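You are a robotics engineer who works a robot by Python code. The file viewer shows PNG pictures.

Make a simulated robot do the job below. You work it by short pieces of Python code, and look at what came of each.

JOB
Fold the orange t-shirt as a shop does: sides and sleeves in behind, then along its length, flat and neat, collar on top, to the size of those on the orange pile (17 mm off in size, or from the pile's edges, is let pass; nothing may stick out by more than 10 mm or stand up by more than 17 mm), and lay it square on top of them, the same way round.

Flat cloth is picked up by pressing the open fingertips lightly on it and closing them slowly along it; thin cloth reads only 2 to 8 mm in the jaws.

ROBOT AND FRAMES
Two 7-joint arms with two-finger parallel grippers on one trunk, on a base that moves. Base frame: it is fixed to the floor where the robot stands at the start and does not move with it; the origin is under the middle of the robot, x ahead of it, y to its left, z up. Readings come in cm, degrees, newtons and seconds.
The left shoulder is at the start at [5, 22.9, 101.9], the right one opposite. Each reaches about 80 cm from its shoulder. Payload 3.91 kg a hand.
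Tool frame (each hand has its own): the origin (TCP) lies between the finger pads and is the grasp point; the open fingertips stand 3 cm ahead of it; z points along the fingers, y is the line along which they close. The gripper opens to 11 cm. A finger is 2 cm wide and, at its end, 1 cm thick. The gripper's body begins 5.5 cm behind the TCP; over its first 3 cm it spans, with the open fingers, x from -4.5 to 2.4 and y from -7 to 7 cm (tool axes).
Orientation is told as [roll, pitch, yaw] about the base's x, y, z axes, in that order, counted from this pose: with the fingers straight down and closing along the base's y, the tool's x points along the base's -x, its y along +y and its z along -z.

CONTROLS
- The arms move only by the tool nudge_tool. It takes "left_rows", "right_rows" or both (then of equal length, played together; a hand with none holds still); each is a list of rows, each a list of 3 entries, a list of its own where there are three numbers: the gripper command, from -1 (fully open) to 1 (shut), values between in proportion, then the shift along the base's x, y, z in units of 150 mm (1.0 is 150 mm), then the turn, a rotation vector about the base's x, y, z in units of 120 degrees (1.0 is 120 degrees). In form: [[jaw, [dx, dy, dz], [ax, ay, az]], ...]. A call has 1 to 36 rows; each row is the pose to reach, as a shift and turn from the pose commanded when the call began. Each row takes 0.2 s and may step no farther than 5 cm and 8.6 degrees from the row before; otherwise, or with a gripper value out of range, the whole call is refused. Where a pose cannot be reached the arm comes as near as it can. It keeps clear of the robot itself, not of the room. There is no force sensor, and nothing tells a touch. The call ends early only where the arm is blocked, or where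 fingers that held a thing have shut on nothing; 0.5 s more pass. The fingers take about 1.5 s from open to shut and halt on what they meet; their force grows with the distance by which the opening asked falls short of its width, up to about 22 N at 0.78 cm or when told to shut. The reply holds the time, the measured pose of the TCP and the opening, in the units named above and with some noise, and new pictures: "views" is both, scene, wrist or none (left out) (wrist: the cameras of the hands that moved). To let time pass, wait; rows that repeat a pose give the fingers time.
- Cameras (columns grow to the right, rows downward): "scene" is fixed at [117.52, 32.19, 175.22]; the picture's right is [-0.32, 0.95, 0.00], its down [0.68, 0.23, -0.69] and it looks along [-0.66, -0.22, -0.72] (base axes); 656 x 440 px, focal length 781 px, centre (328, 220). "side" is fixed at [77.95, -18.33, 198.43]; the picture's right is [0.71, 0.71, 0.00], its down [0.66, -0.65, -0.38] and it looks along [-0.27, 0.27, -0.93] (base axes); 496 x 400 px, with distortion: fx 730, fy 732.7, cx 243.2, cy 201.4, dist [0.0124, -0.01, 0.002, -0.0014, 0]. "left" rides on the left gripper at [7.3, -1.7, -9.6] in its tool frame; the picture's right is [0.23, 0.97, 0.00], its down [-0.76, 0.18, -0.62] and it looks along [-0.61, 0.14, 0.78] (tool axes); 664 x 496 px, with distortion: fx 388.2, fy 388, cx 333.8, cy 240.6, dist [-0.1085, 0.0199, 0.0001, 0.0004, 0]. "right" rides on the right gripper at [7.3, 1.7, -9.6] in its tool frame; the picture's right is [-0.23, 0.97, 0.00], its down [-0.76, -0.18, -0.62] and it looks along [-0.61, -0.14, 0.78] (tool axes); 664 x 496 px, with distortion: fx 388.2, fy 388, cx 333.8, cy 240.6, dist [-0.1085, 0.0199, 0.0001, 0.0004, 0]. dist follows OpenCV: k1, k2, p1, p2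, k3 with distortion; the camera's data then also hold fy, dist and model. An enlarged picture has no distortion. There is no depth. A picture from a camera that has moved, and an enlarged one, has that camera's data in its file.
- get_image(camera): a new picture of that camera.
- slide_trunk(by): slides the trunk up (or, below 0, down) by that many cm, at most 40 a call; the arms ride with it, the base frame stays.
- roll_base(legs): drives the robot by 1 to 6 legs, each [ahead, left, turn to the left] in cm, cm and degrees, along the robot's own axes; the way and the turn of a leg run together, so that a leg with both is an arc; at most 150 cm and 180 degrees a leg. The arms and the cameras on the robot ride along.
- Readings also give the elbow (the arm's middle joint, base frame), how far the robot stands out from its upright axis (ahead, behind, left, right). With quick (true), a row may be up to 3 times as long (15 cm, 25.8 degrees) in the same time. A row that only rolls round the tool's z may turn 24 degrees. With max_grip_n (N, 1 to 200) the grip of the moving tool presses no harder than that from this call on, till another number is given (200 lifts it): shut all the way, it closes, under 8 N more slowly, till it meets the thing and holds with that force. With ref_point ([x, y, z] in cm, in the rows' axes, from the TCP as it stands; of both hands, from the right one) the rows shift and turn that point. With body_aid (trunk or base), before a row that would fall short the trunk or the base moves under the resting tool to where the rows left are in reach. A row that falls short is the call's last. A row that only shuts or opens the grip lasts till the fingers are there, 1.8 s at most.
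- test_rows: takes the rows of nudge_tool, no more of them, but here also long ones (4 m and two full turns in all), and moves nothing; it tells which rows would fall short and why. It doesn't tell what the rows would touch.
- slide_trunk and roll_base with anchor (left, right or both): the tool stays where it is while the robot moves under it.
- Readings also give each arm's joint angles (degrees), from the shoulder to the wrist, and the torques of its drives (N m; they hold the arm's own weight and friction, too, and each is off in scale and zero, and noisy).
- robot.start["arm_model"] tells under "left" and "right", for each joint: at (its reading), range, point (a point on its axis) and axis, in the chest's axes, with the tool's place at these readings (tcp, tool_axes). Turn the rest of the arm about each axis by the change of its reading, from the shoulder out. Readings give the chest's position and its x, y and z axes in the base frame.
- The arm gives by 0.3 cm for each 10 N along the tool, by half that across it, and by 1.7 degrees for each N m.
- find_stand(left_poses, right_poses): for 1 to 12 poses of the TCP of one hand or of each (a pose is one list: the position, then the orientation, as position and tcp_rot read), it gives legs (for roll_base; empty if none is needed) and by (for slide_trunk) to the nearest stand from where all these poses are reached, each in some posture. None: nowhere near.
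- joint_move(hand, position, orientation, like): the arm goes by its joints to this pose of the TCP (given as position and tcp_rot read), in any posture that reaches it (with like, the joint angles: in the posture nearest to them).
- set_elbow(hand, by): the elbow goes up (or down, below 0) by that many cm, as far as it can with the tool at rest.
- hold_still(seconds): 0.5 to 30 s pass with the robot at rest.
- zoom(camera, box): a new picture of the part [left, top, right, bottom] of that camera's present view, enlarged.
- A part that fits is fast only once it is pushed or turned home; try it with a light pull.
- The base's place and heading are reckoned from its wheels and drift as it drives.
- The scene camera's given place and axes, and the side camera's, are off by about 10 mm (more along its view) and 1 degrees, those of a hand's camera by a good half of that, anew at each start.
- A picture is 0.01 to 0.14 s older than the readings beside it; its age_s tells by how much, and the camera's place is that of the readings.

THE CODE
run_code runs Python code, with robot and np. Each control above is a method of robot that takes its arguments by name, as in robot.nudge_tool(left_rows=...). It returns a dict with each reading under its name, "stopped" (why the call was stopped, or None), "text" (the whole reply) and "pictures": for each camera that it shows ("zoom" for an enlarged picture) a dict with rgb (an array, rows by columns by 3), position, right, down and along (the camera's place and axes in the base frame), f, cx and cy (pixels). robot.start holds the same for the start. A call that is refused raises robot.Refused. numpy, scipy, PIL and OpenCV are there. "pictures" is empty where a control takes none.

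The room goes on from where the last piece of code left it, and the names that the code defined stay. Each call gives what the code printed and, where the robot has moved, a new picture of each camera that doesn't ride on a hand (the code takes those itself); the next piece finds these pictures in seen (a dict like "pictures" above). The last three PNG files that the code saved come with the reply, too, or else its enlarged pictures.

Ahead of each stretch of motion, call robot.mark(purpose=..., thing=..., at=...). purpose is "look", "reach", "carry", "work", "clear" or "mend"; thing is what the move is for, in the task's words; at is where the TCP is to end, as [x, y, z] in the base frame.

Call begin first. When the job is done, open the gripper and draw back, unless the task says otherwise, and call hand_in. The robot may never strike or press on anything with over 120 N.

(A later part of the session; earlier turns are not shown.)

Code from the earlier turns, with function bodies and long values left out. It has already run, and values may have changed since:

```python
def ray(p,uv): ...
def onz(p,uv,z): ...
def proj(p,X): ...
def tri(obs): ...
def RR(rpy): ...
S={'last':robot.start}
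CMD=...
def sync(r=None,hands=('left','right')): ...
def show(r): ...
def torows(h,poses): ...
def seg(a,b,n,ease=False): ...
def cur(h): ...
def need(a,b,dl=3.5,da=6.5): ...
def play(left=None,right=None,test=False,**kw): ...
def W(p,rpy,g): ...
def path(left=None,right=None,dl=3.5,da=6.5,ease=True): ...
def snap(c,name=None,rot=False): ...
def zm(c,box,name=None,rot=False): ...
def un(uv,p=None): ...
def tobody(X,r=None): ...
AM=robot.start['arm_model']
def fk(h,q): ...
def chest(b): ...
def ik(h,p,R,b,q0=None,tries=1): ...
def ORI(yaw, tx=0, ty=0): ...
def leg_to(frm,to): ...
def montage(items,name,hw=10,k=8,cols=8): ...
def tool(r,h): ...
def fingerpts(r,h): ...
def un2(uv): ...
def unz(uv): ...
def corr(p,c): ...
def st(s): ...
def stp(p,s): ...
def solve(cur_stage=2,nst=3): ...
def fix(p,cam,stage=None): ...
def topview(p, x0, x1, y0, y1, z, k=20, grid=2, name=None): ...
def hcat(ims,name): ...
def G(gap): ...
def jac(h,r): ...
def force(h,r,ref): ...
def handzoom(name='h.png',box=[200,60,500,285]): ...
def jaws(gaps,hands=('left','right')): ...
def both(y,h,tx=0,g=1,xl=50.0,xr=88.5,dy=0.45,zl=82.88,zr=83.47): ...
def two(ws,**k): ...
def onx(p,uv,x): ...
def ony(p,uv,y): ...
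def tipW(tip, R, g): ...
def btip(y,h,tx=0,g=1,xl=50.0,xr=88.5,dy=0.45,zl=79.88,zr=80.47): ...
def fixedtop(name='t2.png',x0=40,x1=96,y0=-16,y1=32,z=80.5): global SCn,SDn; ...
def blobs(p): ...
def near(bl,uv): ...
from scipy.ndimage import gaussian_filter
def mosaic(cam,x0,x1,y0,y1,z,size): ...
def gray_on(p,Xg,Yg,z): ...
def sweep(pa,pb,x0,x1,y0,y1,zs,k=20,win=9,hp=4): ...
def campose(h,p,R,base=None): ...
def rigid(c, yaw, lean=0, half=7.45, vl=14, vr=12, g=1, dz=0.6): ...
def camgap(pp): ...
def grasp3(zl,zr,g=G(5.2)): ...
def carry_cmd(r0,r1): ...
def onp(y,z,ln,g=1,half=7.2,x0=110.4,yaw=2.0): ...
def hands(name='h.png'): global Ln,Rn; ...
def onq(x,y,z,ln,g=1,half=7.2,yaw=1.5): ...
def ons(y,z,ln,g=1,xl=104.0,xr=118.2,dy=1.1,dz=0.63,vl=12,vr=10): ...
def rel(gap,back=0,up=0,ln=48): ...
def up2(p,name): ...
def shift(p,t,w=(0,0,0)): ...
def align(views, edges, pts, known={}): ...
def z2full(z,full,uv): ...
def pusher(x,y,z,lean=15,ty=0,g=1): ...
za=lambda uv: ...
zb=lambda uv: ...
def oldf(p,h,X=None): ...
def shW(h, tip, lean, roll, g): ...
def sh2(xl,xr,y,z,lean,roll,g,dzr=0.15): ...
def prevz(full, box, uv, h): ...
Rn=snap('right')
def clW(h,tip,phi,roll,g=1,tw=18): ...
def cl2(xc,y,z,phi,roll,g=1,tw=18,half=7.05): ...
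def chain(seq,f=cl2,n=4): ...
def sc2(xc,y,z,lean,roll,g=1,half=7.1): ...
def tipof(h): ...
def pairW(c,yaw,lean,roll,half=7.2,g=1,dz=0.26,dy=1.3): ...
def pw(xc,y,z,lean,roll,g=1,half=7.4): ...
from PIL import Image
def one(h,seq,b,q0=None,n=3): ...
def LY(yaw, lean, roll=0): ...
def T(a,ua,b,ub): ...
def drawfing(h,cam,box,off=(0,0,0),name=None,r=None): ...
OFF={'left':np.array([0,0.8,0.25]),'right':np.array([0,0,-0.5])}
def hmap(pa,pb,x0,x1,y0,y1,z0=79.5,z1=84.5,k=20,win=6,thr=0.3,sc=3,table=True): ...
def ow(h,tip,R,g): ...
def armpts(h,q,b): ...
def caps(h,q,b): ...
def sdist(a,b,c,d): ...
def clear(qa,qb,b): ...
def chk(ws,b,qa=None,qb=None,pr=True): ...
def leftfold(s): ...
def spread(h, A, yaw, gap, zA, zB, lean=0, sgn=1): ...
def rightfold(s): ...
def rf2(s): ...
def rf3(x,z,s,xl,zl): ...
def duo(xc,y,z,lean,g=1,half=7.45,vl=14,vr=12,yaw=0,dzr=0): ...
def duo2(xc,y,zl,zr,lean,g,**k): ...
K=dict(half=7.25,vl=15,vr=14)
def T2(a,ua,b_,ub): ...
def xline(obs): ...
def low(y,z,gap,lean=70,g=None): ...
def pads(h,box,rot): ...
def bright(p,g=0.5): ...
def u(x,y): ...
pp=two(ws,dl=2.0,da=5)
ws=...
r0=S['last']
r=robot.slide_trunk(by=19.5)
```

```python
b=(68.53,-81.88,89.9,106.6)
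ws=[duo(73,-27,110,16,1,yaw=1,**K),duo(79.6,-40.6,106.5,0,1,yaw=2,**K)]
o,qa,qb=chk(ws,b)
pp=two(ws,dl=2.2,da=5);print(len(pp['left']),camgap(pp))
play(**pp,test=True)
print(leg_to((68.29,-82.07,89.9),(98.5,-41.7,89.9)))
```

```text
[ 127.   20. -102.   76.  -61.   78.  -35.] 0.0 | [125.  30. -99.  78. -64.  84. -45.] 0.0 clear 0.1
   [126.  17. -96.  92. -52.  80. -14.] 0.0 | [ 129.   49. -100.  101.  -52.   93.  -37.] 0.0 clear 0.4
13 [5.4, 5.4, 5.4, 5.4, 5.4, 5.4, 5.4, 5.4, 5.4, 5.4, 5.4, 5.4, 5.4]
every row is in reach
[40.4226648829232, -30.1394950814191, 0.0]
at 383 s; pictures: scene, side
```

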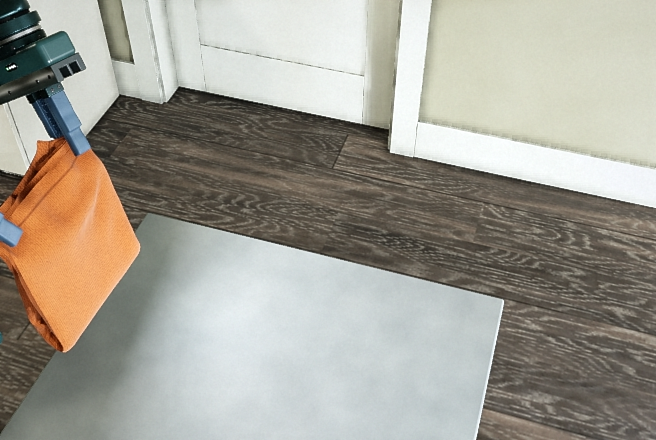

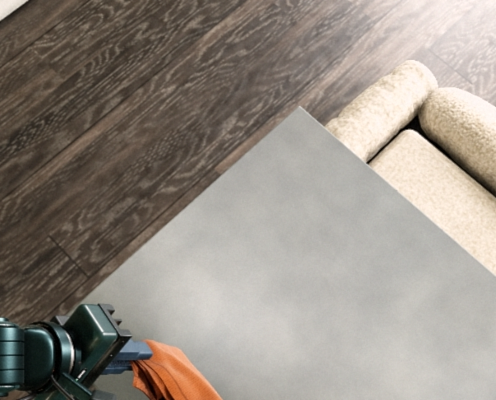

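```python
for bx,by in ((98.5,-42),(98.5,-43),(99.2,-43),(99.2,-44),(99.2,-45)):
    b=(bx+0.24,by+0.19,89.9,106.6);print('base',bx,by)
    w_=[duo(109.5,20.4,86,0,1,yaw=2,**K),duo(109.5,22.4,90,0,1,yaw=2,**K),duo(109.5,22.4,86,15,1,yaw=2,**K)]
    chk(w_,b,qa=np.array([100,10,-95,60,-70,80,-40.]),qb=np.array([100,30,-100,70,-65,80,-60.]))
```

```text
base 98.5 -42
   [ 93.  -2. -97.  39. -71.  78. -49.] 0.0 | [  96.   25. -101.   52.  -67.   81.  -67.] 0.0 clear 0.2
   [ 95. -12. -95.  17. -69.  85. -60.] 0.0 | [ 98.  19. -97.  39. -68.  88. -72.] 0.0 clear 0.3
   [  96.    5. -102.   56.  -81.   63.  -39.] 0.0 | [  96.   32. -100.   67.  -78.   66.  -61.] 0.0 clear 0.2
base 98.5 -43
   [ 92.  -5. -96.  31. -71.  79. -53.] 0.0 | [  96.   22. -101.   47.  -67.   82.  -70.] 0.0 clear 0.1
   [ 95. -16. -93.   8. -72.  86. -64.] 0.54 | [ 97.  15. -98.  31. -68.  89. -76.] 0.0 clear 0.7
   [  94.    3. -100.   52.  -83.   64.  -42.] 0.0 | [  96.   30. -101.   63.  -77.   66.  -63.] 0.0 clear -0.1
base 99.2 -43
   [ 92.  -4. -97.  33. -71.  79. -53.] 0.0 | [  95.   22. -101.   47.  -67.   82.  -69.] 0.0 clear 0.3
   [ 95. -15. -93.   8. -71.  87. -65.] 0.37 | [  98.   14. -100.   31.  -66.   89.  -75.] 0.0 clear 0.6
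   [ 94.   5. -98.  53. -84.  65. -42.] 0.0 | [  97.   30. -102.   63.  -75.   65.  -63.] 0.0 clear 1.0
base 99.2 -44
   [ 92.  -8. -96.  23. -71.  81. -58.] 0.0 | [  95.   19. -101.   41.  -66.   83.  -72.] 0.0 clear 0.6
   [ 94. -15. -92.   8. -73.  85. -65.] 1.06 | [  97.    8. -100.   19.  -65.   91.  -81.] 0.0 clear 0.7
   [ 93.   3. -98.  48. -83.  65. -45.] 0.0 | [  97.   28. -103.   59.  -74.   65.  -65.] 0.0 clear 1.2
base 99.2 -45
   [ 91. -15. -96.   8. -70.  83. -66.] 0.26 | [  94.   15. -101.   33.  -66.   84.  -75.] 0.0 clear 0.7
   [ 94. -15. -92.   8. -73.  84. -65.] 1.74 | [ 95.   3. -96.   8. -69.  93. -86.] 0.49 clear 0.8
   [ 92.   0. -97.  43. -82.  66. -48.] 0.0 | [ 94.  26. -97.  54. -78.  68. -67.] 0.0 clear 0.5
at 383 s; pictures: none, as the robot has not moved
```

```python
ws=[duo(73,-27,110,16,1,yaw=1,**K),duo(79.1,-39.6,106.5,0,1,yaw=2,**K)]
pp=two(ws,dl=2.2,da=5)
r=play(**pp)
r0=r
leg=leg_to(r['robot x, y, heading'],(99.0,-42.6,89.9));print(leg)
r=robot.roll_base(legs=[leg]);show(r);carry_cmd(r0,r)
print(r['text'][:600])
print(r['robot x, y, heading'],r['chest position'],CMD['left']['p'],CMD['right']['p'])
hands('h.png')
```

```text
t 386.4 stopped: None
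  left [71.28, -41.53, 109.19] [-0.1, 14.7, -178.0] gap 0.68 q [124.4, 17.4, -94.5, 90.3, -53.5, 81.5, -14.5] elb [38.42, -51.79, 123.51]
  right [86.47, -40.44, 109.83] [0.1, 14.1, 1.8] gap 0.67 q [121.5, 47.9, -91.1, 99.3, -56.4, 96.5, -35.0] elb [113.21, -58.0, 118.11]
[39.523538917884196, -30.641065115405056, 0.0]
t 389.7 stopped: None
  left [102.69, -2.51, 109.23] [-0.1, 14.8, -177.6] gap 0.68 q [124.4, 17.4, -94.5, 90.2, -53.5, 81.5, -14.6] elb [69.91, -12.99, 123.5]
  right [117.85, -1.33, 109.87] [0.1, 14.1, 2.3] gap 0.67 q [121.5, 47.8, -91.1, 99.1, -56.4, 96.6, -35.1] elb [144.71, -18.71, 118.2]
t: 389.7
left_position: [102.69, -2.51, 109.23]
left_tcp_rot: [-0.1, 14.8, -177.6]
left_finger_gap: 0.68
left_joint angles: [124.4, 17.4, -94.5, 90.2, -53.5, 81.5, -14.6]
left_joint torques: [13.16, 1.99, 5.43, -3.68, -0.07, -0.25, 0.23]
left_elbow: [69.91, -12.99, 123.5]
right_position: [117.85, -1.33, 109.87]
right_tcp_rot: [0.1, 14.1, 2.3]
right_finger_gap: 0.67
right_joint angles: [121.5, 47.8, -91.1, 99.1, -56.4, 96.6, -35.1]
right_joint torques: [12.4, -3.1, 6.07, -1.6, 0.06, -0.13, 0.17]
right_elbow: [144.71, -18.71, 118.2]
trunk travel left (down, up): [-28.6, 21.7]
robot x, y, heading
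[100.44, -42.72, 90.3] [100.22, -42.92, 106.55] [102.66084661  -2.57111136 109.16897052] [117.7943738   -1.34795554 109.93871814]
at 390 s; pictures: scene, side, h.png
```

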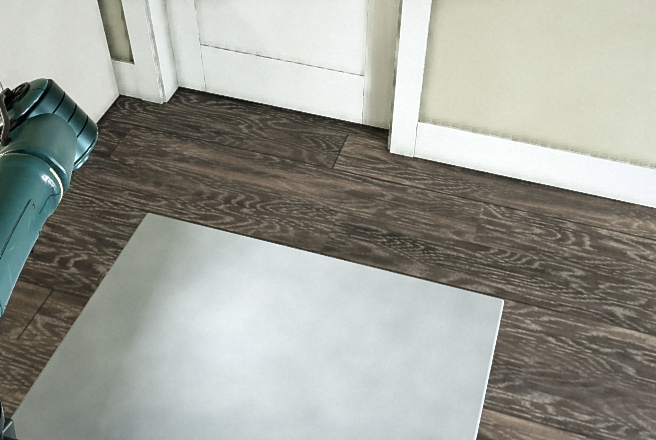

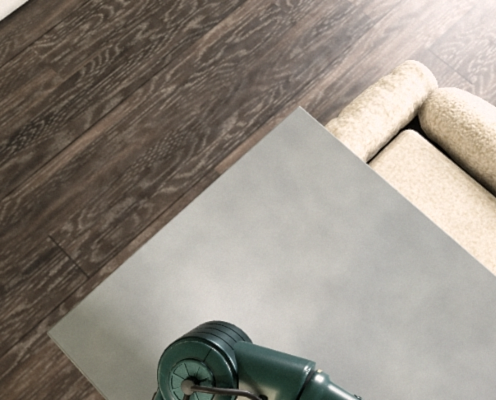

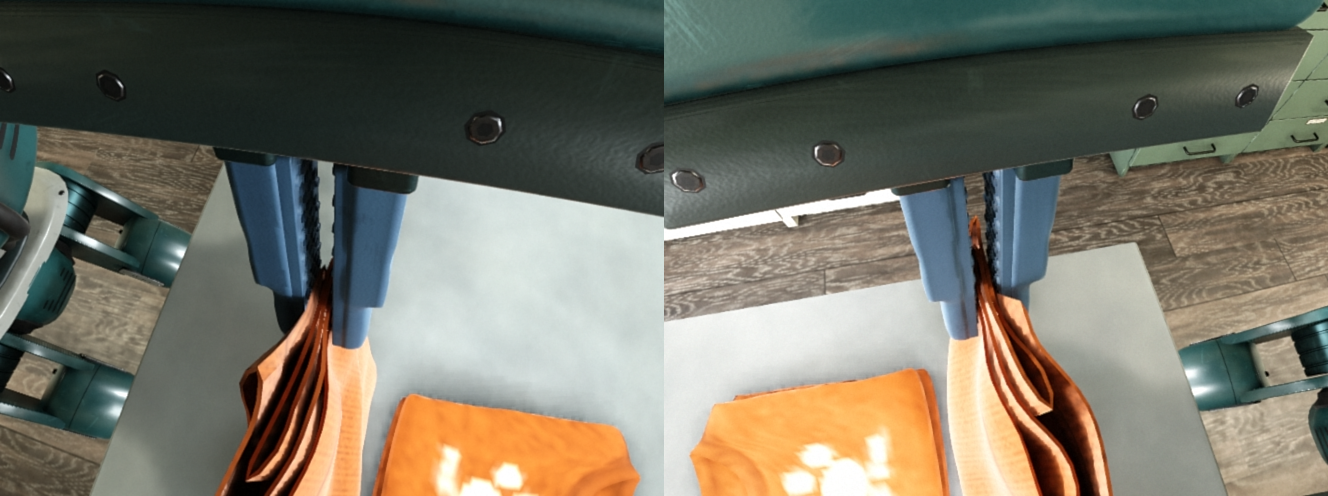

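```python
A=shift(fix(Ln,'left'),OFF['left']);B=shift(fix(Rn,'right'),OFF['right'])
print(A['position'],B['position'])
LnA,RnA=Ln,Rn
hcat([topview(A,96,114,-6,28,83.4,k=26),topview(B,106,124,-6,28,83.4,k=26)],'t.png')
for nm,p,pts in [('A near edge',A,[(224,165),(170,290),(95,495)]),('B near edge',B,[(1137-664,244),(1180-664,350),(1238-664,495)]),('B right edge',B,[(1137-664,244),(800-664,298),(670-664,319)])]:
    print(nm,[onz(p,u(*q),79.82).round(2) for q in pts])
```

```text
[106.52709713   0.8087021  119.71528472] [113.78254906   0.93487335 120.40829198]
A near edge [array([ 80.01, -22.09,  79.82]), array([ 97.68, -21.99,  79.82]), array([119.2 , -21.28,  79.82])]
B near edge [array([129.59, -22.14,  79.82]), array([116.48, -22.67,  79.82]), array([101.37, -23.65,  79.82])]
B right edge [array([129.59, -22.14,  79.82]), array([129.7 ,  17.07,  79.82]), array([129.65,  31.71,  79.82])]
at 390 s; pictures: t.png
```

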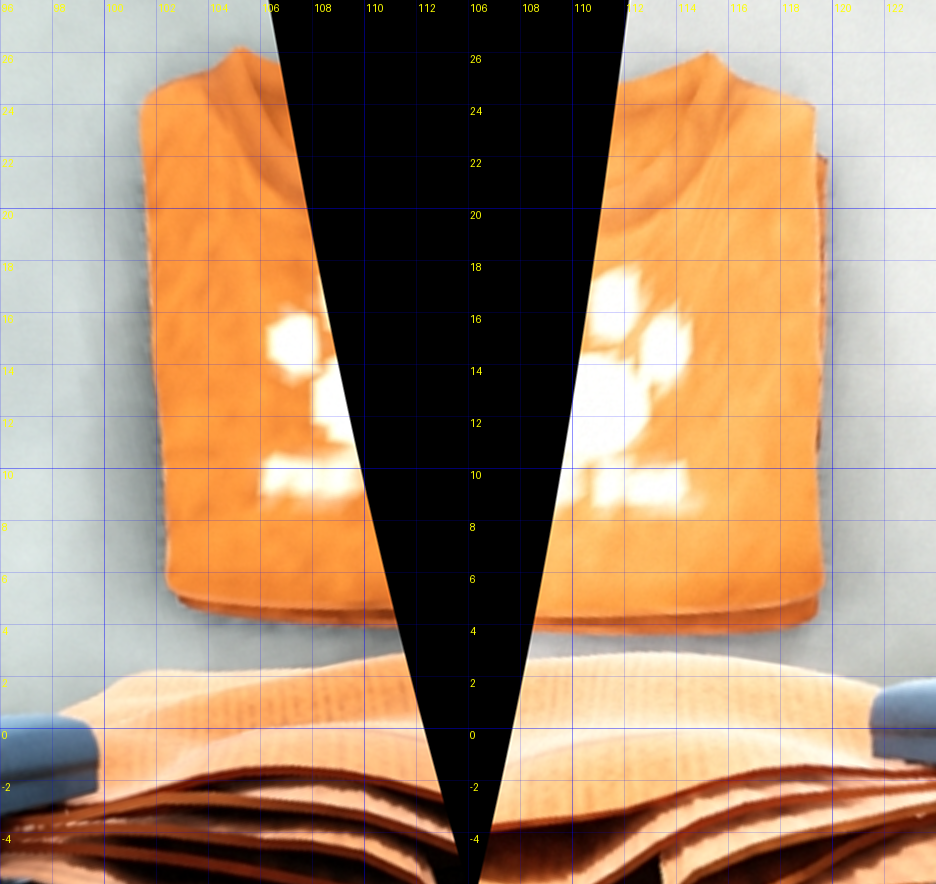

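```python
OFF['left']=np.array([-1.2,0.0,0.25]);OFF['right']=np.array([-0.35,-0.27,-0.5])
print([ (tipof(h)+OFF[h]).round(2) for h in CMD])
b=(100.22,-42.92,90.3,106.55)
ws=[duo(109.95,1.9,103.2,0,1,yaw=1.5,**K),duo(109.95,2.8,101.2,0,1,yaw=1.5,**K),duo(109.85,6.4,99.3,0,1,yaw=1.5,**K),duo(109.75,10.4,96.4,0,1,yaw=1.5,**K),duo(109.65,13.6,93.2,0,1,yaw=1.5,**K)]
chk(ws+[duo(109.45,20.4,86,0,1,yaw=1.5,**K)],b)
pp=two(ws,dl=1.3);print(len(pp['left']),camgap(pp))
r=play(**pp)
hands('h.png')
A=shift(fix(Ln,'left'),OFF['left']);B=shift(fix(Rn,'right'),OFF['right'])
hcat([topview(A,96,114,-4,28,83.8,k=26),topview(B,106,124,-4,28,83.8,k=26)],'t.png')
```

```text
[array([102.24,  -2.54, 106.52]), array([116.72,  -1.65, 106.53])]
   [119.  15. -96.  84. -57.  80. -21.] 0.0 | [117.  46. -93.  95. -61.  94. -39.] 0.0 clear -0.0
   [116.  15. -97.  83. -59.  79. -21.] 0.0 | [115.  46. -94.  94. -63.  92. -40.] 0.0 clear 0.7
   [113.  12. -98.  76. -61.  79. -27.] 0.0 | [112.  42. -95.  87. -65.  90. -45.] 0.0 clear -0.3
   [ 108.    9. -100.   65.  -63.   79.  -34.] 0.0 | [107.  38. -96.  77. -67.  88. -51.] 0.0 clear 1.3
   [ 104.    5. -101.   56.  -63.   78.  -40.] 0.0 | [103.  33. -97.  68. -68.  86. -56.] 0.0 clear 0.3
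   [  91.  -16. -102.    8.  -64.   83.  -66.] 0.33 | [ 94.  19. -98.  39. -69.  84. -72.] 0.0 clear 0.8
19 [5.4, 5.4, 5.4, 5.4, 5.4, 5.4, 5.4, 5.4, 5.4, 5.4, 5.4, 5.4, 5.4, 5.4, 5.4, 5.4, 5.4, 5.4, 5.4]
t 394.6 stopped: None
  left [102.85, 13.47, 95.86] [-0.3, 14.8, -178.8] gap 0.68 q [104.0, 5.1, -101.0, 56.0, -63.6, 78.3, -40.4] elb [76.5, -7.71, 113.7]
  right [117.97, 14.06, 96.53] [0.2, 14.0, 1.2] gap 0.67 q [103.5, 33.2, -97.6, 69.0, -68.0, 85.8, -55.6] elb [138.39, -11.42, 112.61]
at 395 s; pictures: scene, side, h.png, t.png
```

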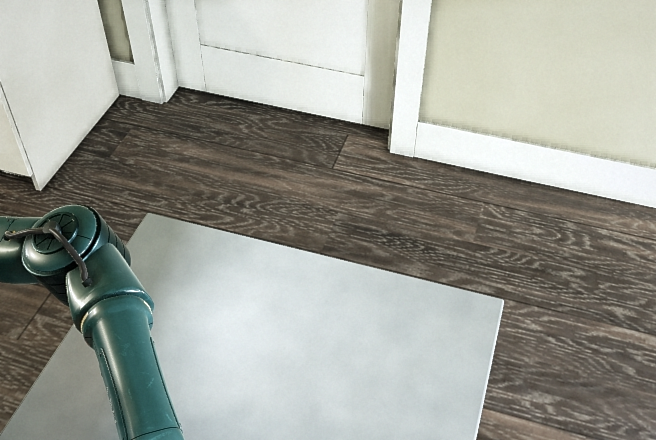

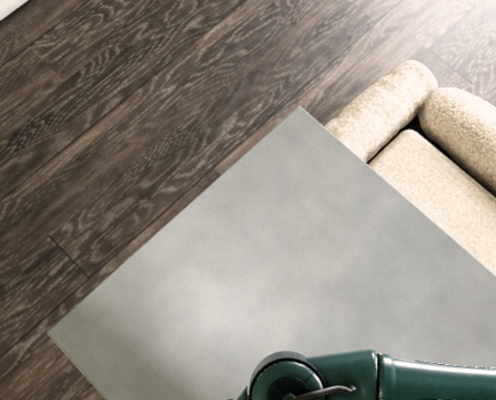

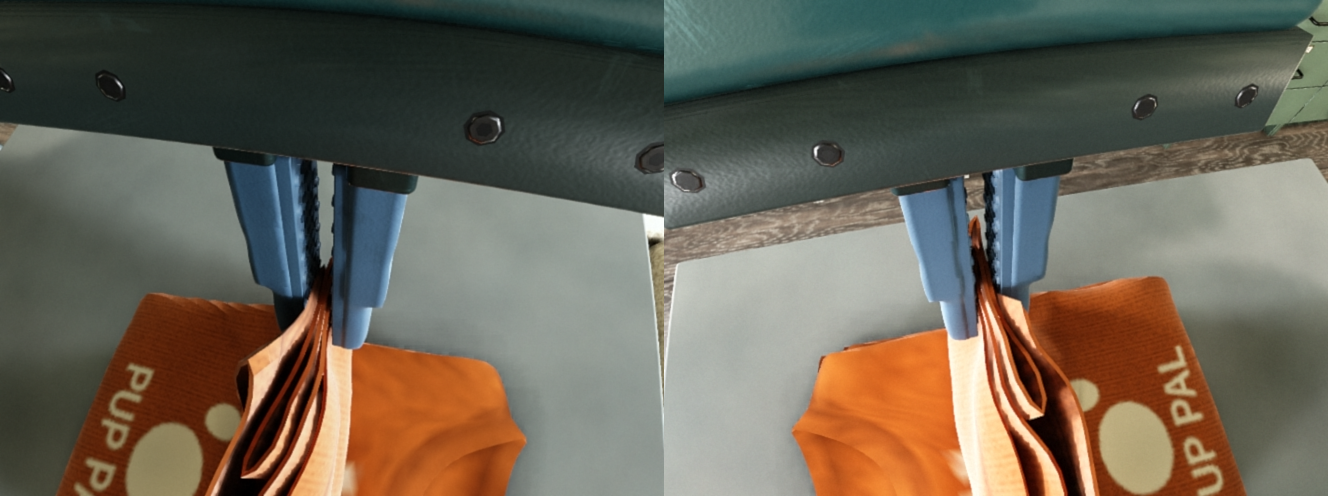

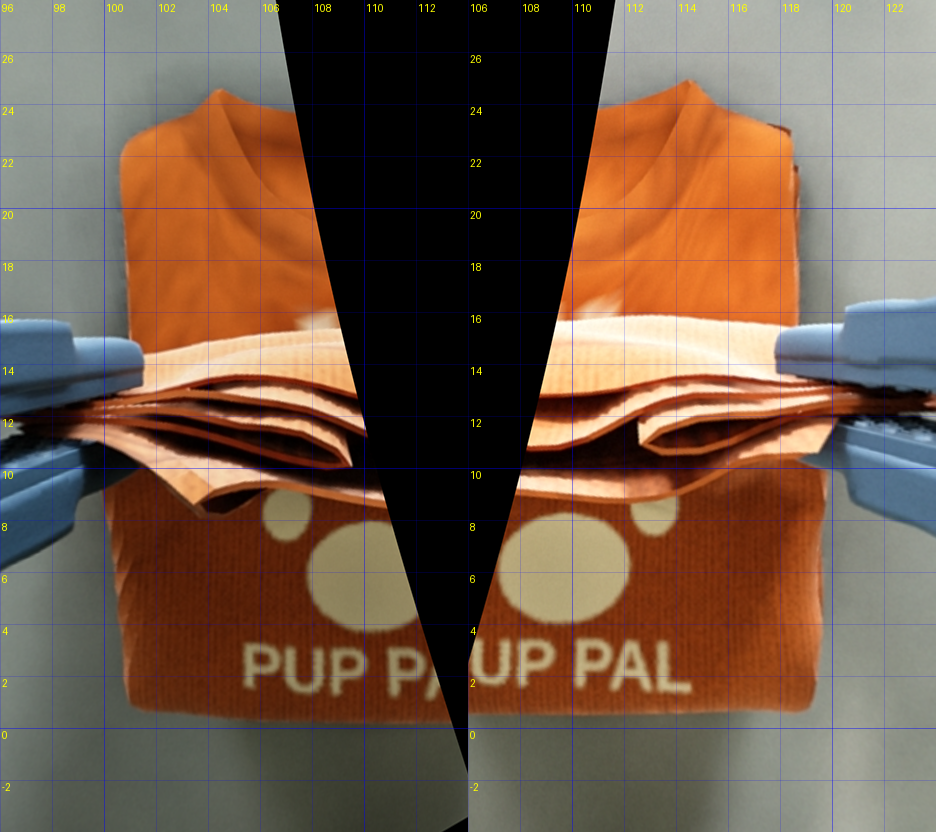

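```python
I=hmap(A,B,105,115,-1,10,z0=83,z1=91,k=12,win=6,sc=6)
I.save('m.png')
print(A['position'],B['position'])
```

```text
[105.71306999  15.03988802 106.37442448] [112.93504672  14.99280742 107.08793366]
at 395 s; pictures: m.png
```

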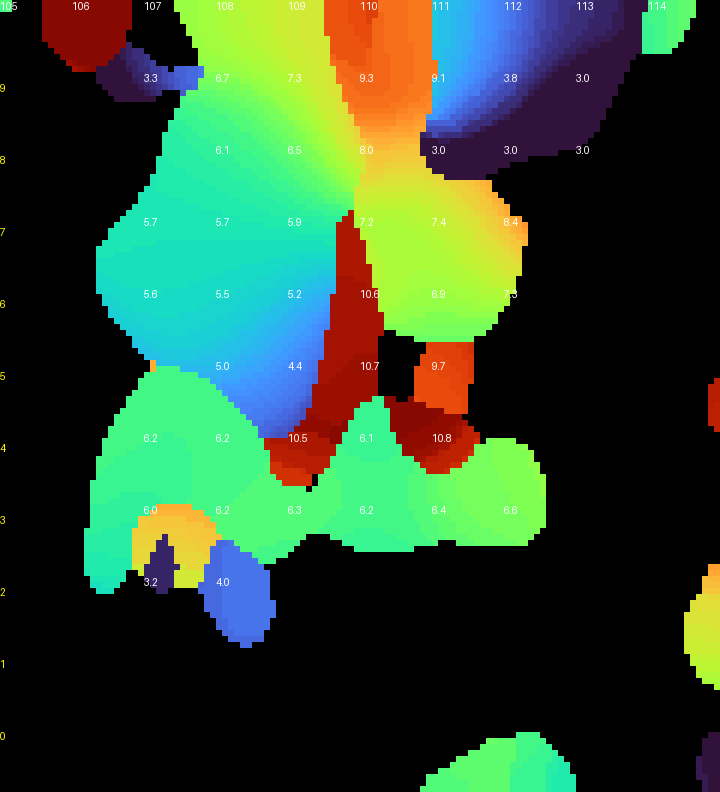

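```python
b=(100.22,-42.92,90.3,106.55)
ws=[duo(109.55,16.4,90.3,1,1,yaw=1.2,**K),duo(109.5,18.4,87.6,2,1,yaw=1.2,**K)]
chk(ws+[duo(109.45,19.6,86.6,3,1,yaw=1.2,**K)],b)
pp=two(ws,dl=1.2);print(len(pp['left']),camgap(pp))
r=play(**pp)
hands('h.png')
A=shift(fix(Ln,'left'),OFF['left']);B=shift(fix(Rn,'right'),OFF['right'])
hcat([topview(A,96,114,-4,28,85,k=26),topview(B,106,124,-4,28,85,k=26)],'t.png')
print(A['position'],B['position'])
```

```text
[ 100.    1. -102.   46.  -65.   78.  -47.] 0.0 | [100.  29. -99.  61. -69.  83. -61.] 0.0 clear 0.1
   [  96.   -3. -102.   37.  -66.   77.  -52.] 0.0 | [ 97.  26. -99.  55. -69.  81. -64.] 0.0 clear -0.3
   [  94.   -5. -101.   31.  -67.   76.  -55.] 0.0 | [ 96.  24. -99.  51. -70.  80. -67.] 0.0 clear 0.2
7 [5.4, 5.4, 5.4, 5.4, 5.4, 5.4, 5.4]
t 396.7 stopped: None
  left [102.76, 18.18, 90.28] [-2.0, 14.7, -179.3] gap 0.69 q [96.2, -2.9, -102.2, 36.8, -65.9, 76.8, -51.9] elb [80.8, -7.21, 109.49]
  right [117.83, 18.75, 90.94] [1.9, 14.2, 1.2] gap 0.68 q [96.5, 26.1, -98.0, 54.5, -70.4, 81.1, -63.8] elb [134.92, -9.12, 109.51]
[105.64000624  19.45512361 100.81994063] [112.8019618   19.37465437 101.53519694]
at 397 s; pictures: scene, side, h.png, t.png
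```

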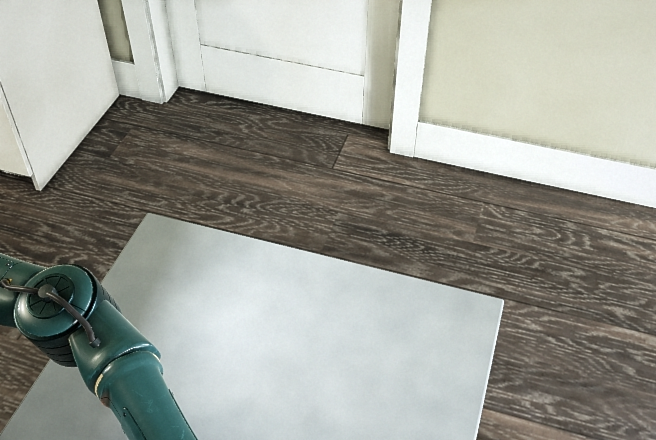

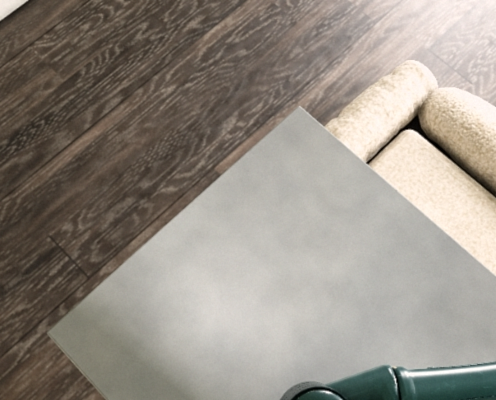

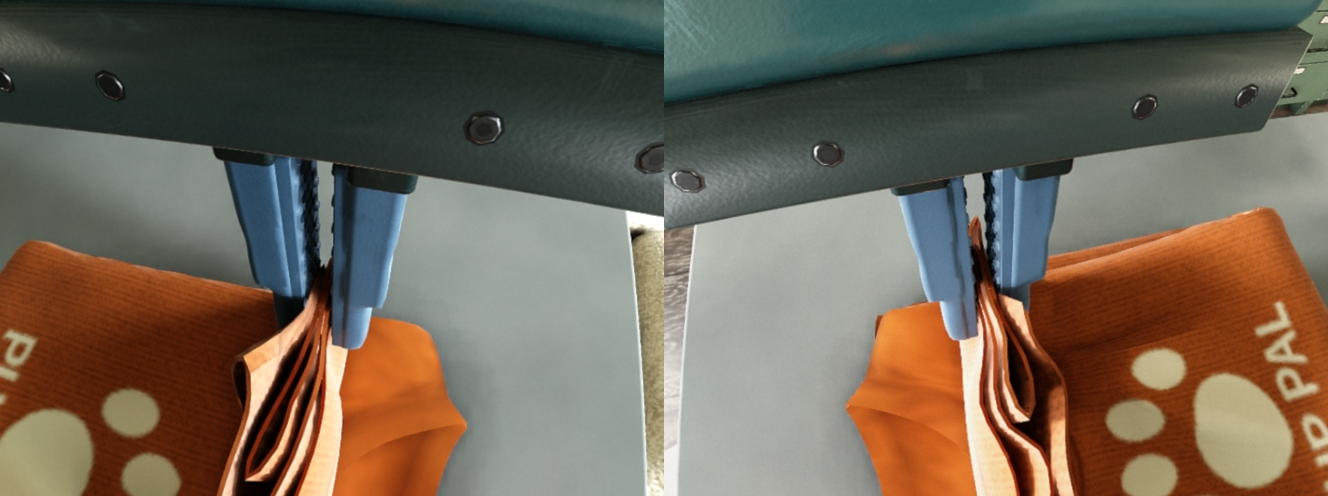

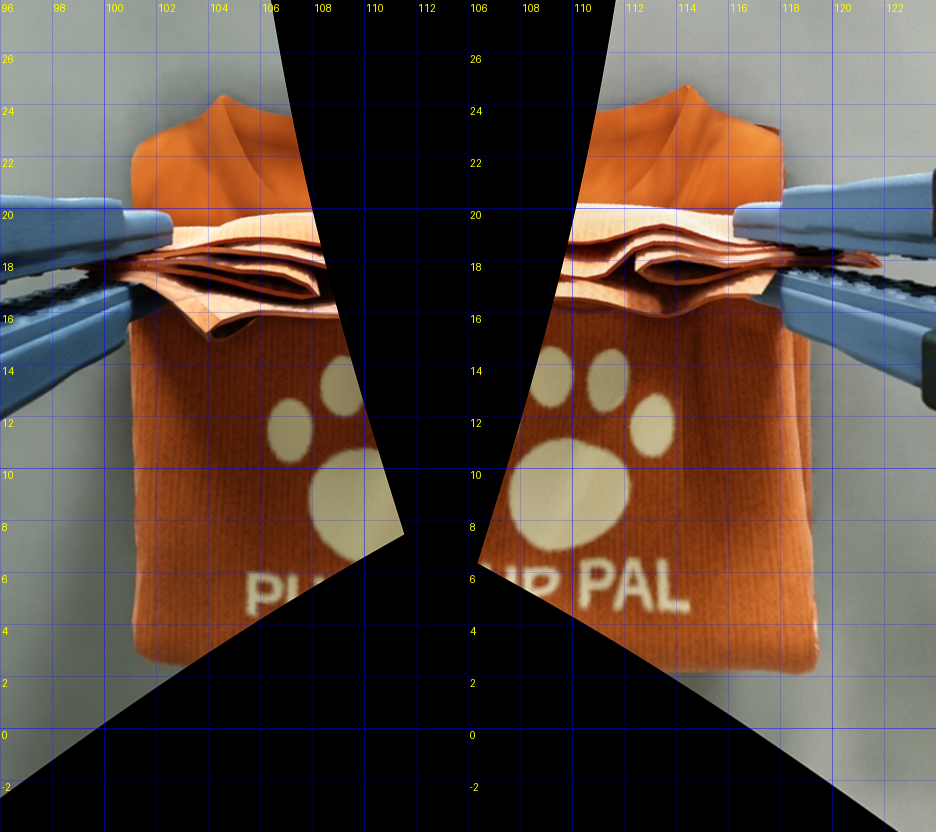

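```python
w1=duo(109.45,19.7,86.5,3,1,yaw=2.4,**K)
w2=duo(109.45,19.7,86.5,3,G(2.0),yaw=2.4,**K)
w3=duo(109.45,21.3,87.1,8,G(4.6),yaw=2.4,**K)
w4=duo(109.45,23.3,87.8,14,G(7.5),yaw=2.4,**K)
chk([w1,w3,w4,duo(109.45,27,90,24,G(7.5),yaw=2.4,**K)],b)
p1=two([w1],dl=0.7)
for h,i in (('left',0),('right',1)):
    p1[h]=p1[h]+[w2[i]]+seg(w2[i],w3[i],3,False)+seg(w3[i],w4[i],3,False)
print(len(p1['left']),camgap(p1),[round(x[2],2) for x in p1['left']])
r=play(**p1)
hands('h.png')
A=shift(fix(Ln,'left'),OFF['left']);B=shift(fix(Rn,'right'),OFF['right'])
hcat([topview(A,96,114,-4,28,85,k=26),topview(B,106,124,-4,28,85,k=26)],'t.png')
print(A['position'],B['position'])
```

```text
[  94.   -5. -102.   32.  -67.   76.  -53.] 0.0 | [ 95.  23. -98.  49. -71.  80. -69.] 0.0 clear -0.1
   [  95.   -4. -102.   34.  -69.   72.  -53.] 0.0 | [ 95.  24. -98.  50. -73.  76. -69.] 0.0 clear 0.3
   [  96.   -4. -104.   35.  -71.   67.  -53.] 0.0 | [ 95.  25. -97.  51. -76.  71. -69.] 0.0 clear 0.6
   [  97.   -5. -106.   33.  -75.   59.  -54.] 0.0 | [ 95.  24. -95.  50. -80.  64. -71.] 0.0 clear -0.1
10 [5.4, 5.4, 5.4, 5.4, 5.4, 5.4, 5.4, 5.4, 5.4, 5.4] [1.0, 1.0, 1.0, 0.64, 0.49, 0.33, 0.18, 0.0, -0.17, -0.34]
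t 404.7 stopped: None
  left [102.78, 22.29, 90.42] [-14.3, 14.1, 178.6] gap 7.35 q [96.2, -4.2, -104.3, 34.7, -71.4, 67.0, -52.9] elb [81.5, -7.31, 109.38]
  right [117.89, 23.19, 91.06] [14.2, 13.9, 5.5] gap 7.36 q [95.4, 24.6, -97.1, 50.9, -75.2, 71.2, -69.0] elb [134.2, -8.82, 109.0]
[105.75497134  21.48977669 100.95084565] [112.96987789  21.43589012 101.61069672]
at 405 s; pictures: scene, side, h.png, t.png
```

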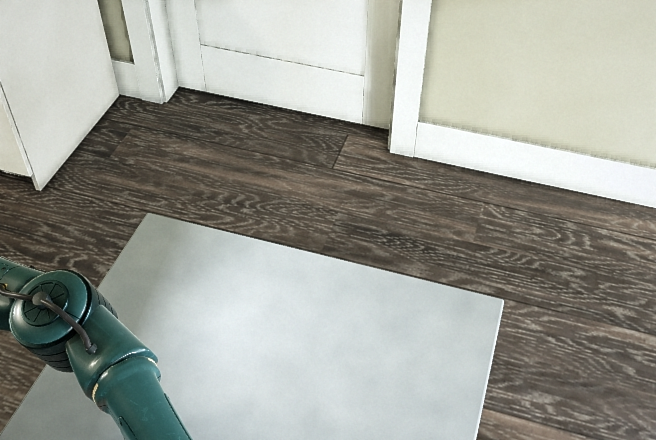

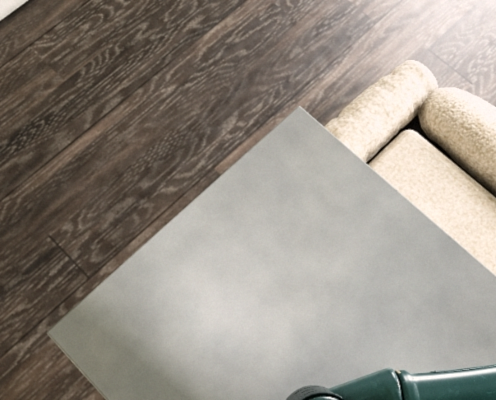

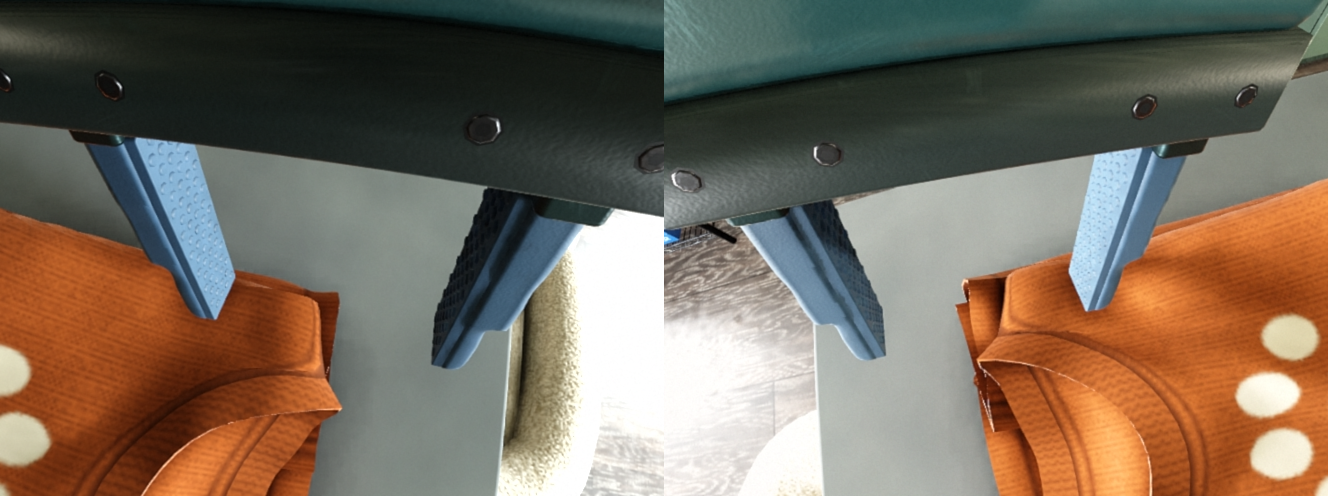

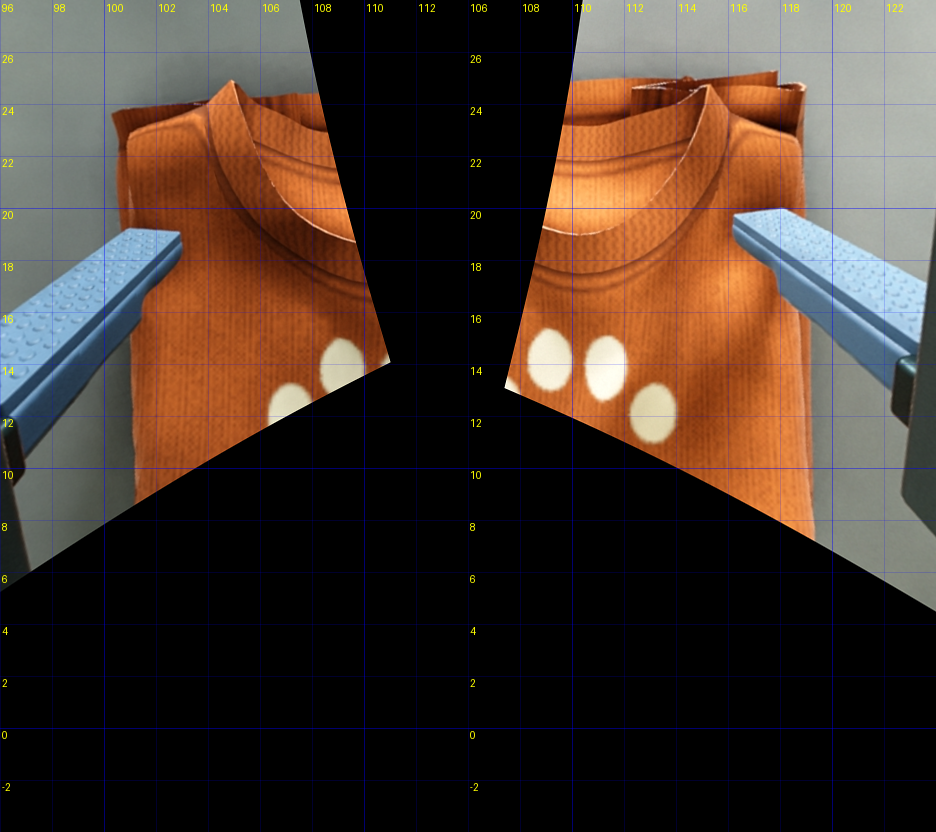

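```python
robot.mark(purpose='clear',thing='folded orange t-shirt on the pile',at=[99,18,105])
w5=duo(109.45,22.6,92,13,G(9),yaw=1.5,half=7.6,vl=17,vr=16)
w6=duo(109.6,19.5,103,9,-1,yaw=0,half=10.5,vl=33,vr=33)
chk([w5,w6],b)
pp=two([w5,w6],dl=2.5,da=5);print(len(pp['left']),camgap(pp))
t=play(**pp,test=True)
if 'every row is in reach' in t['text']:
    r=play(**pp)
    hands('h.png')
    A=shift(fix(Ln,'left'),OFF['left']);B=shift(fix(Rn,'right'),OFF['right'])
    hcat([topview(A,98,122,-2,28,85,k=26),topview(B,98,122,-2,28,85,k=26)],'t.png')
    print(A['position'],B['position'])
```

```text
[ 99.  -2. -99.  37. -72.  71. -54.] 0.0 | [ 99.  26. -95.  52. -74.  76. -68.] 0.0 clear 1.4
   [103.  12. -86.  47. -63.  78. -56.] 0.0 | [103.  33. -83.  47. -62.  89. -73.] 0.0 clear 16.8
7 [6.2, 7.1, 10.0, 12.9, 15.9, 18.8, 21.8]
every row is in reach
t 406.6 stopped: None
  left [98.71, 19.06, 105.22] [-10.8, 32.2, 174.3] gap 11.0 q [106.1, 12.2, -92.9, 47.9, -56.9, 74.8, -57.2] elb [72.72, -8.39, 115.01]
  right [122.13, 19.35, 105.95] [10.7, 32.6, 5.7] gap 10.96 q [103.6, 33.0, -85.3, 47.9, -60.3, 88.5, -72.9] elb [138.3, -11.4, 113.1]
[ 98.28224064  18.79805963 116.58901915] [120.94328996  18.52281434 117.46420797]
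at 407 s; pictures: scene, side, h.png, t.png
```

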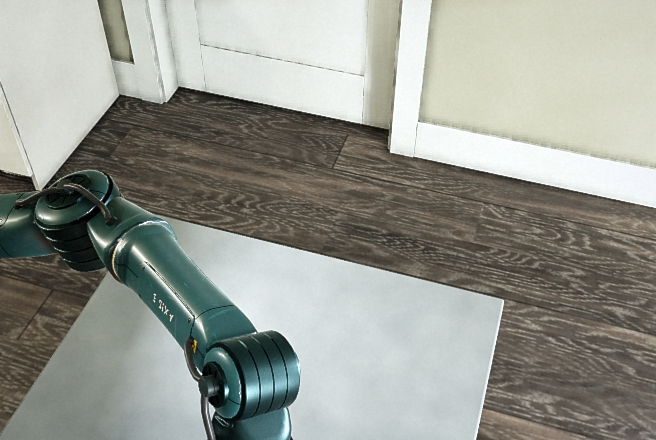

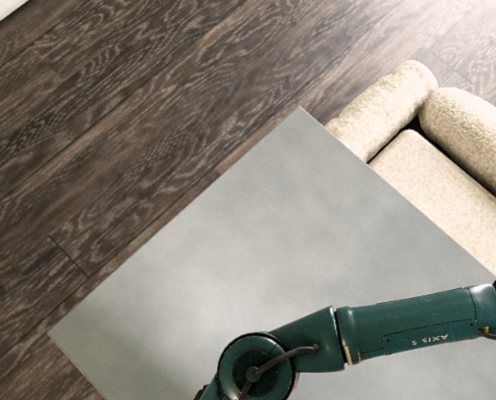

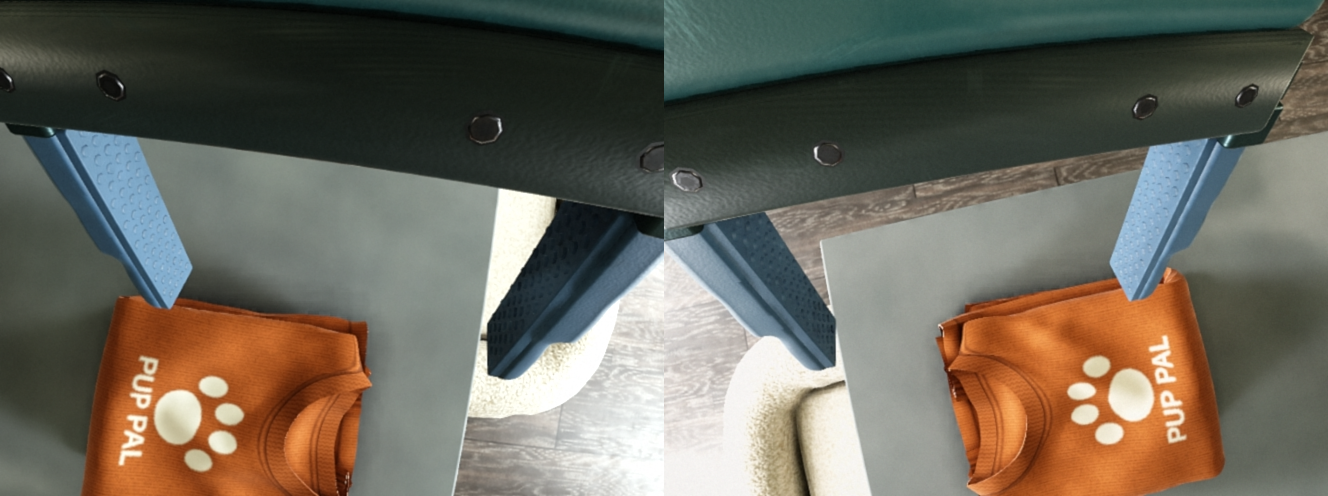

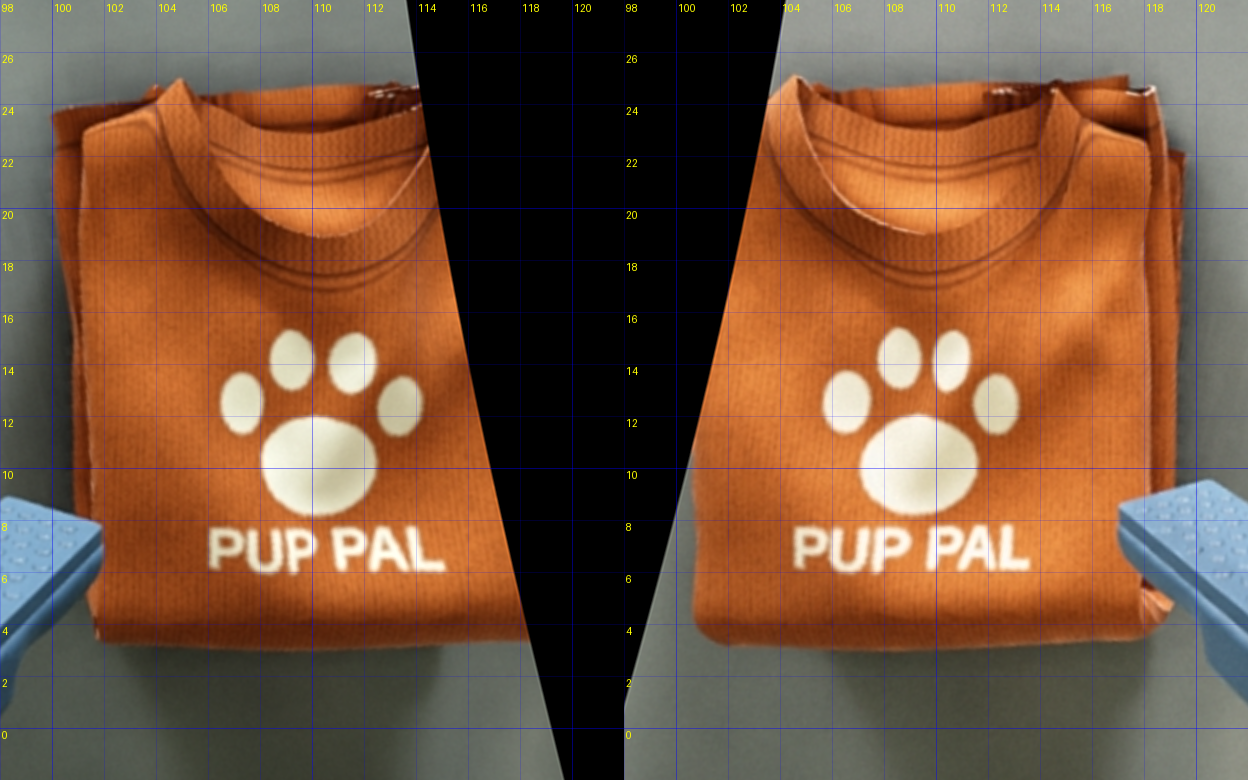

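```python
za=zm('left',[270,0,600,230]);zb=zm('right',[85,0,415,245])
print(za['rgb'].shape,zb['rgb'].shape,{k:za[k] for k in za if k!='rgb'})
ZA=shift(fix(za,'left'),OFF['left']);ZB=shift(fix(zb,'right'),OFF['right'])
hcat([Image.fromarray(za['rgb']).rotate(180),Image.fromarray(zb['rgb']).rotate(180)],'z.png')
I=hmap(ZA,ZB,101,117,2,26,z0=83,z1=89,k=16,win=8,sc=3)
I.save('m.png')
```

```text
(498, 664, 3) (498, 664, 3) {'position': array([ 99.64,  18.86, 117.31]), 'right': array([ 0.1921, -0.9808, -0.0324]), 'down': array([-0.9775, -0.1942,  0.0829]), 'along': array([-0.0876,  0.0157, -0.9961]), 'f': 717.2, 'cx': 123.5, 'cy': 503.3, 'age_s': 0.052}
at 407 s; pictures: z.png, m.png
```

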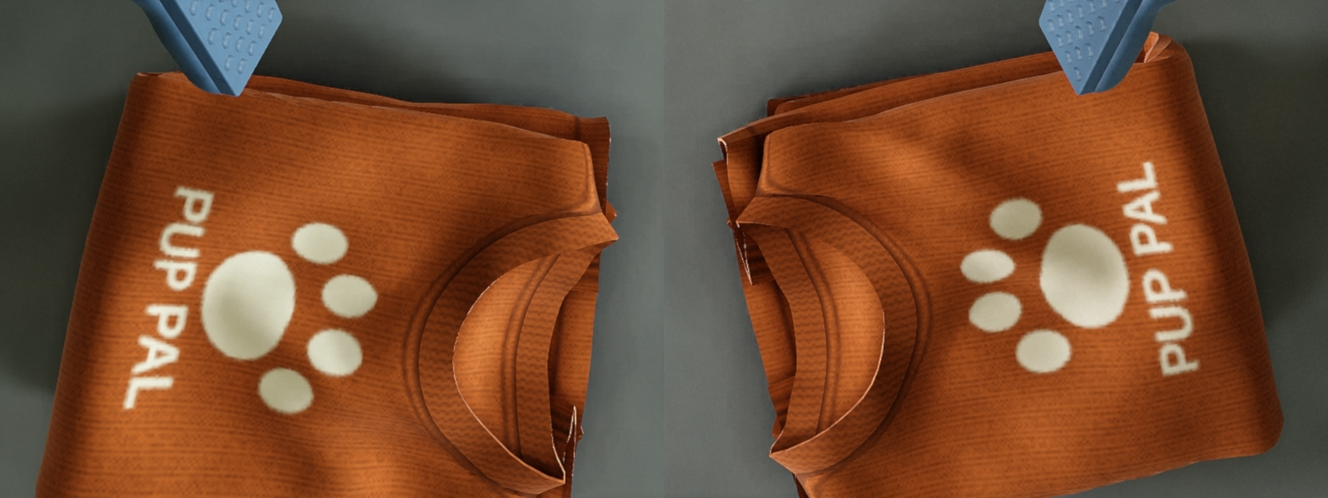

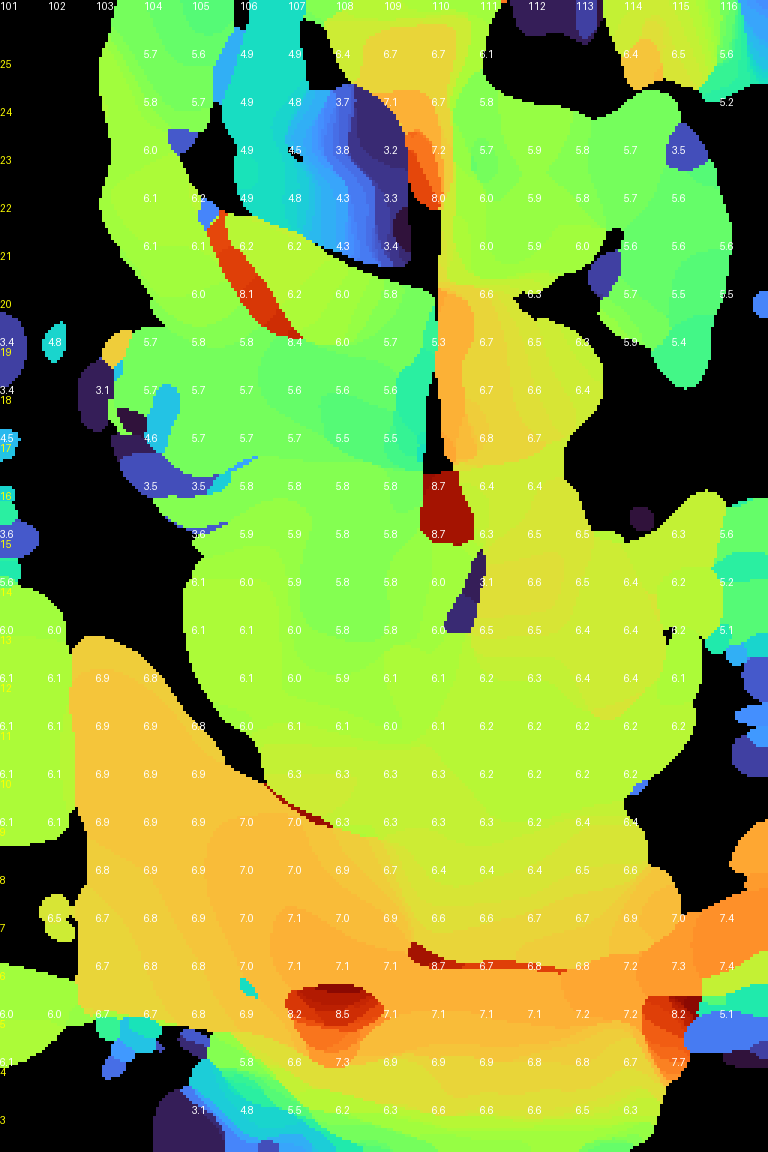

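```python
def avg(c,n=6,box=None):
    ps=[(snap(c) if box is None else zm(c,box)) for _ in range(n)]
    q=dict(ps[0]);q['rgb']=np.mean([p['rgb'].astype(float) for p in ps],0).round().astype(np.uint8)
    for k in('position','right','down','along'): q[k]=np.mean([p[k] for p in ps],0)
    return q
LA=avg('left');RA=avg('right')
A=shift(fix(LA,'left'),OFF['left']);B=shift(fix(RA,'right'),OFF['right'])
def enh(I):
    a=np.array(I).astype(float).mean(2);m=a>5
    g=gaussian_filter(a*m,25)/np.maximum(gaussian_filter(m*1.,25),1e-3)
    return Image.fromarray(np.clip(128+(gaussian_filter(a,1.5)-g)*12,0,255).astype(np.uint8)).convert('RGB')
hcat([enh(topview(A,95,125,-22,38,79.82,k=14,grid=0)),enh(topview(B,95,125,-22,38,79.82,k=14,grid=0))],'t.png')
```

```text
at 407 s; pictures: t.png
```

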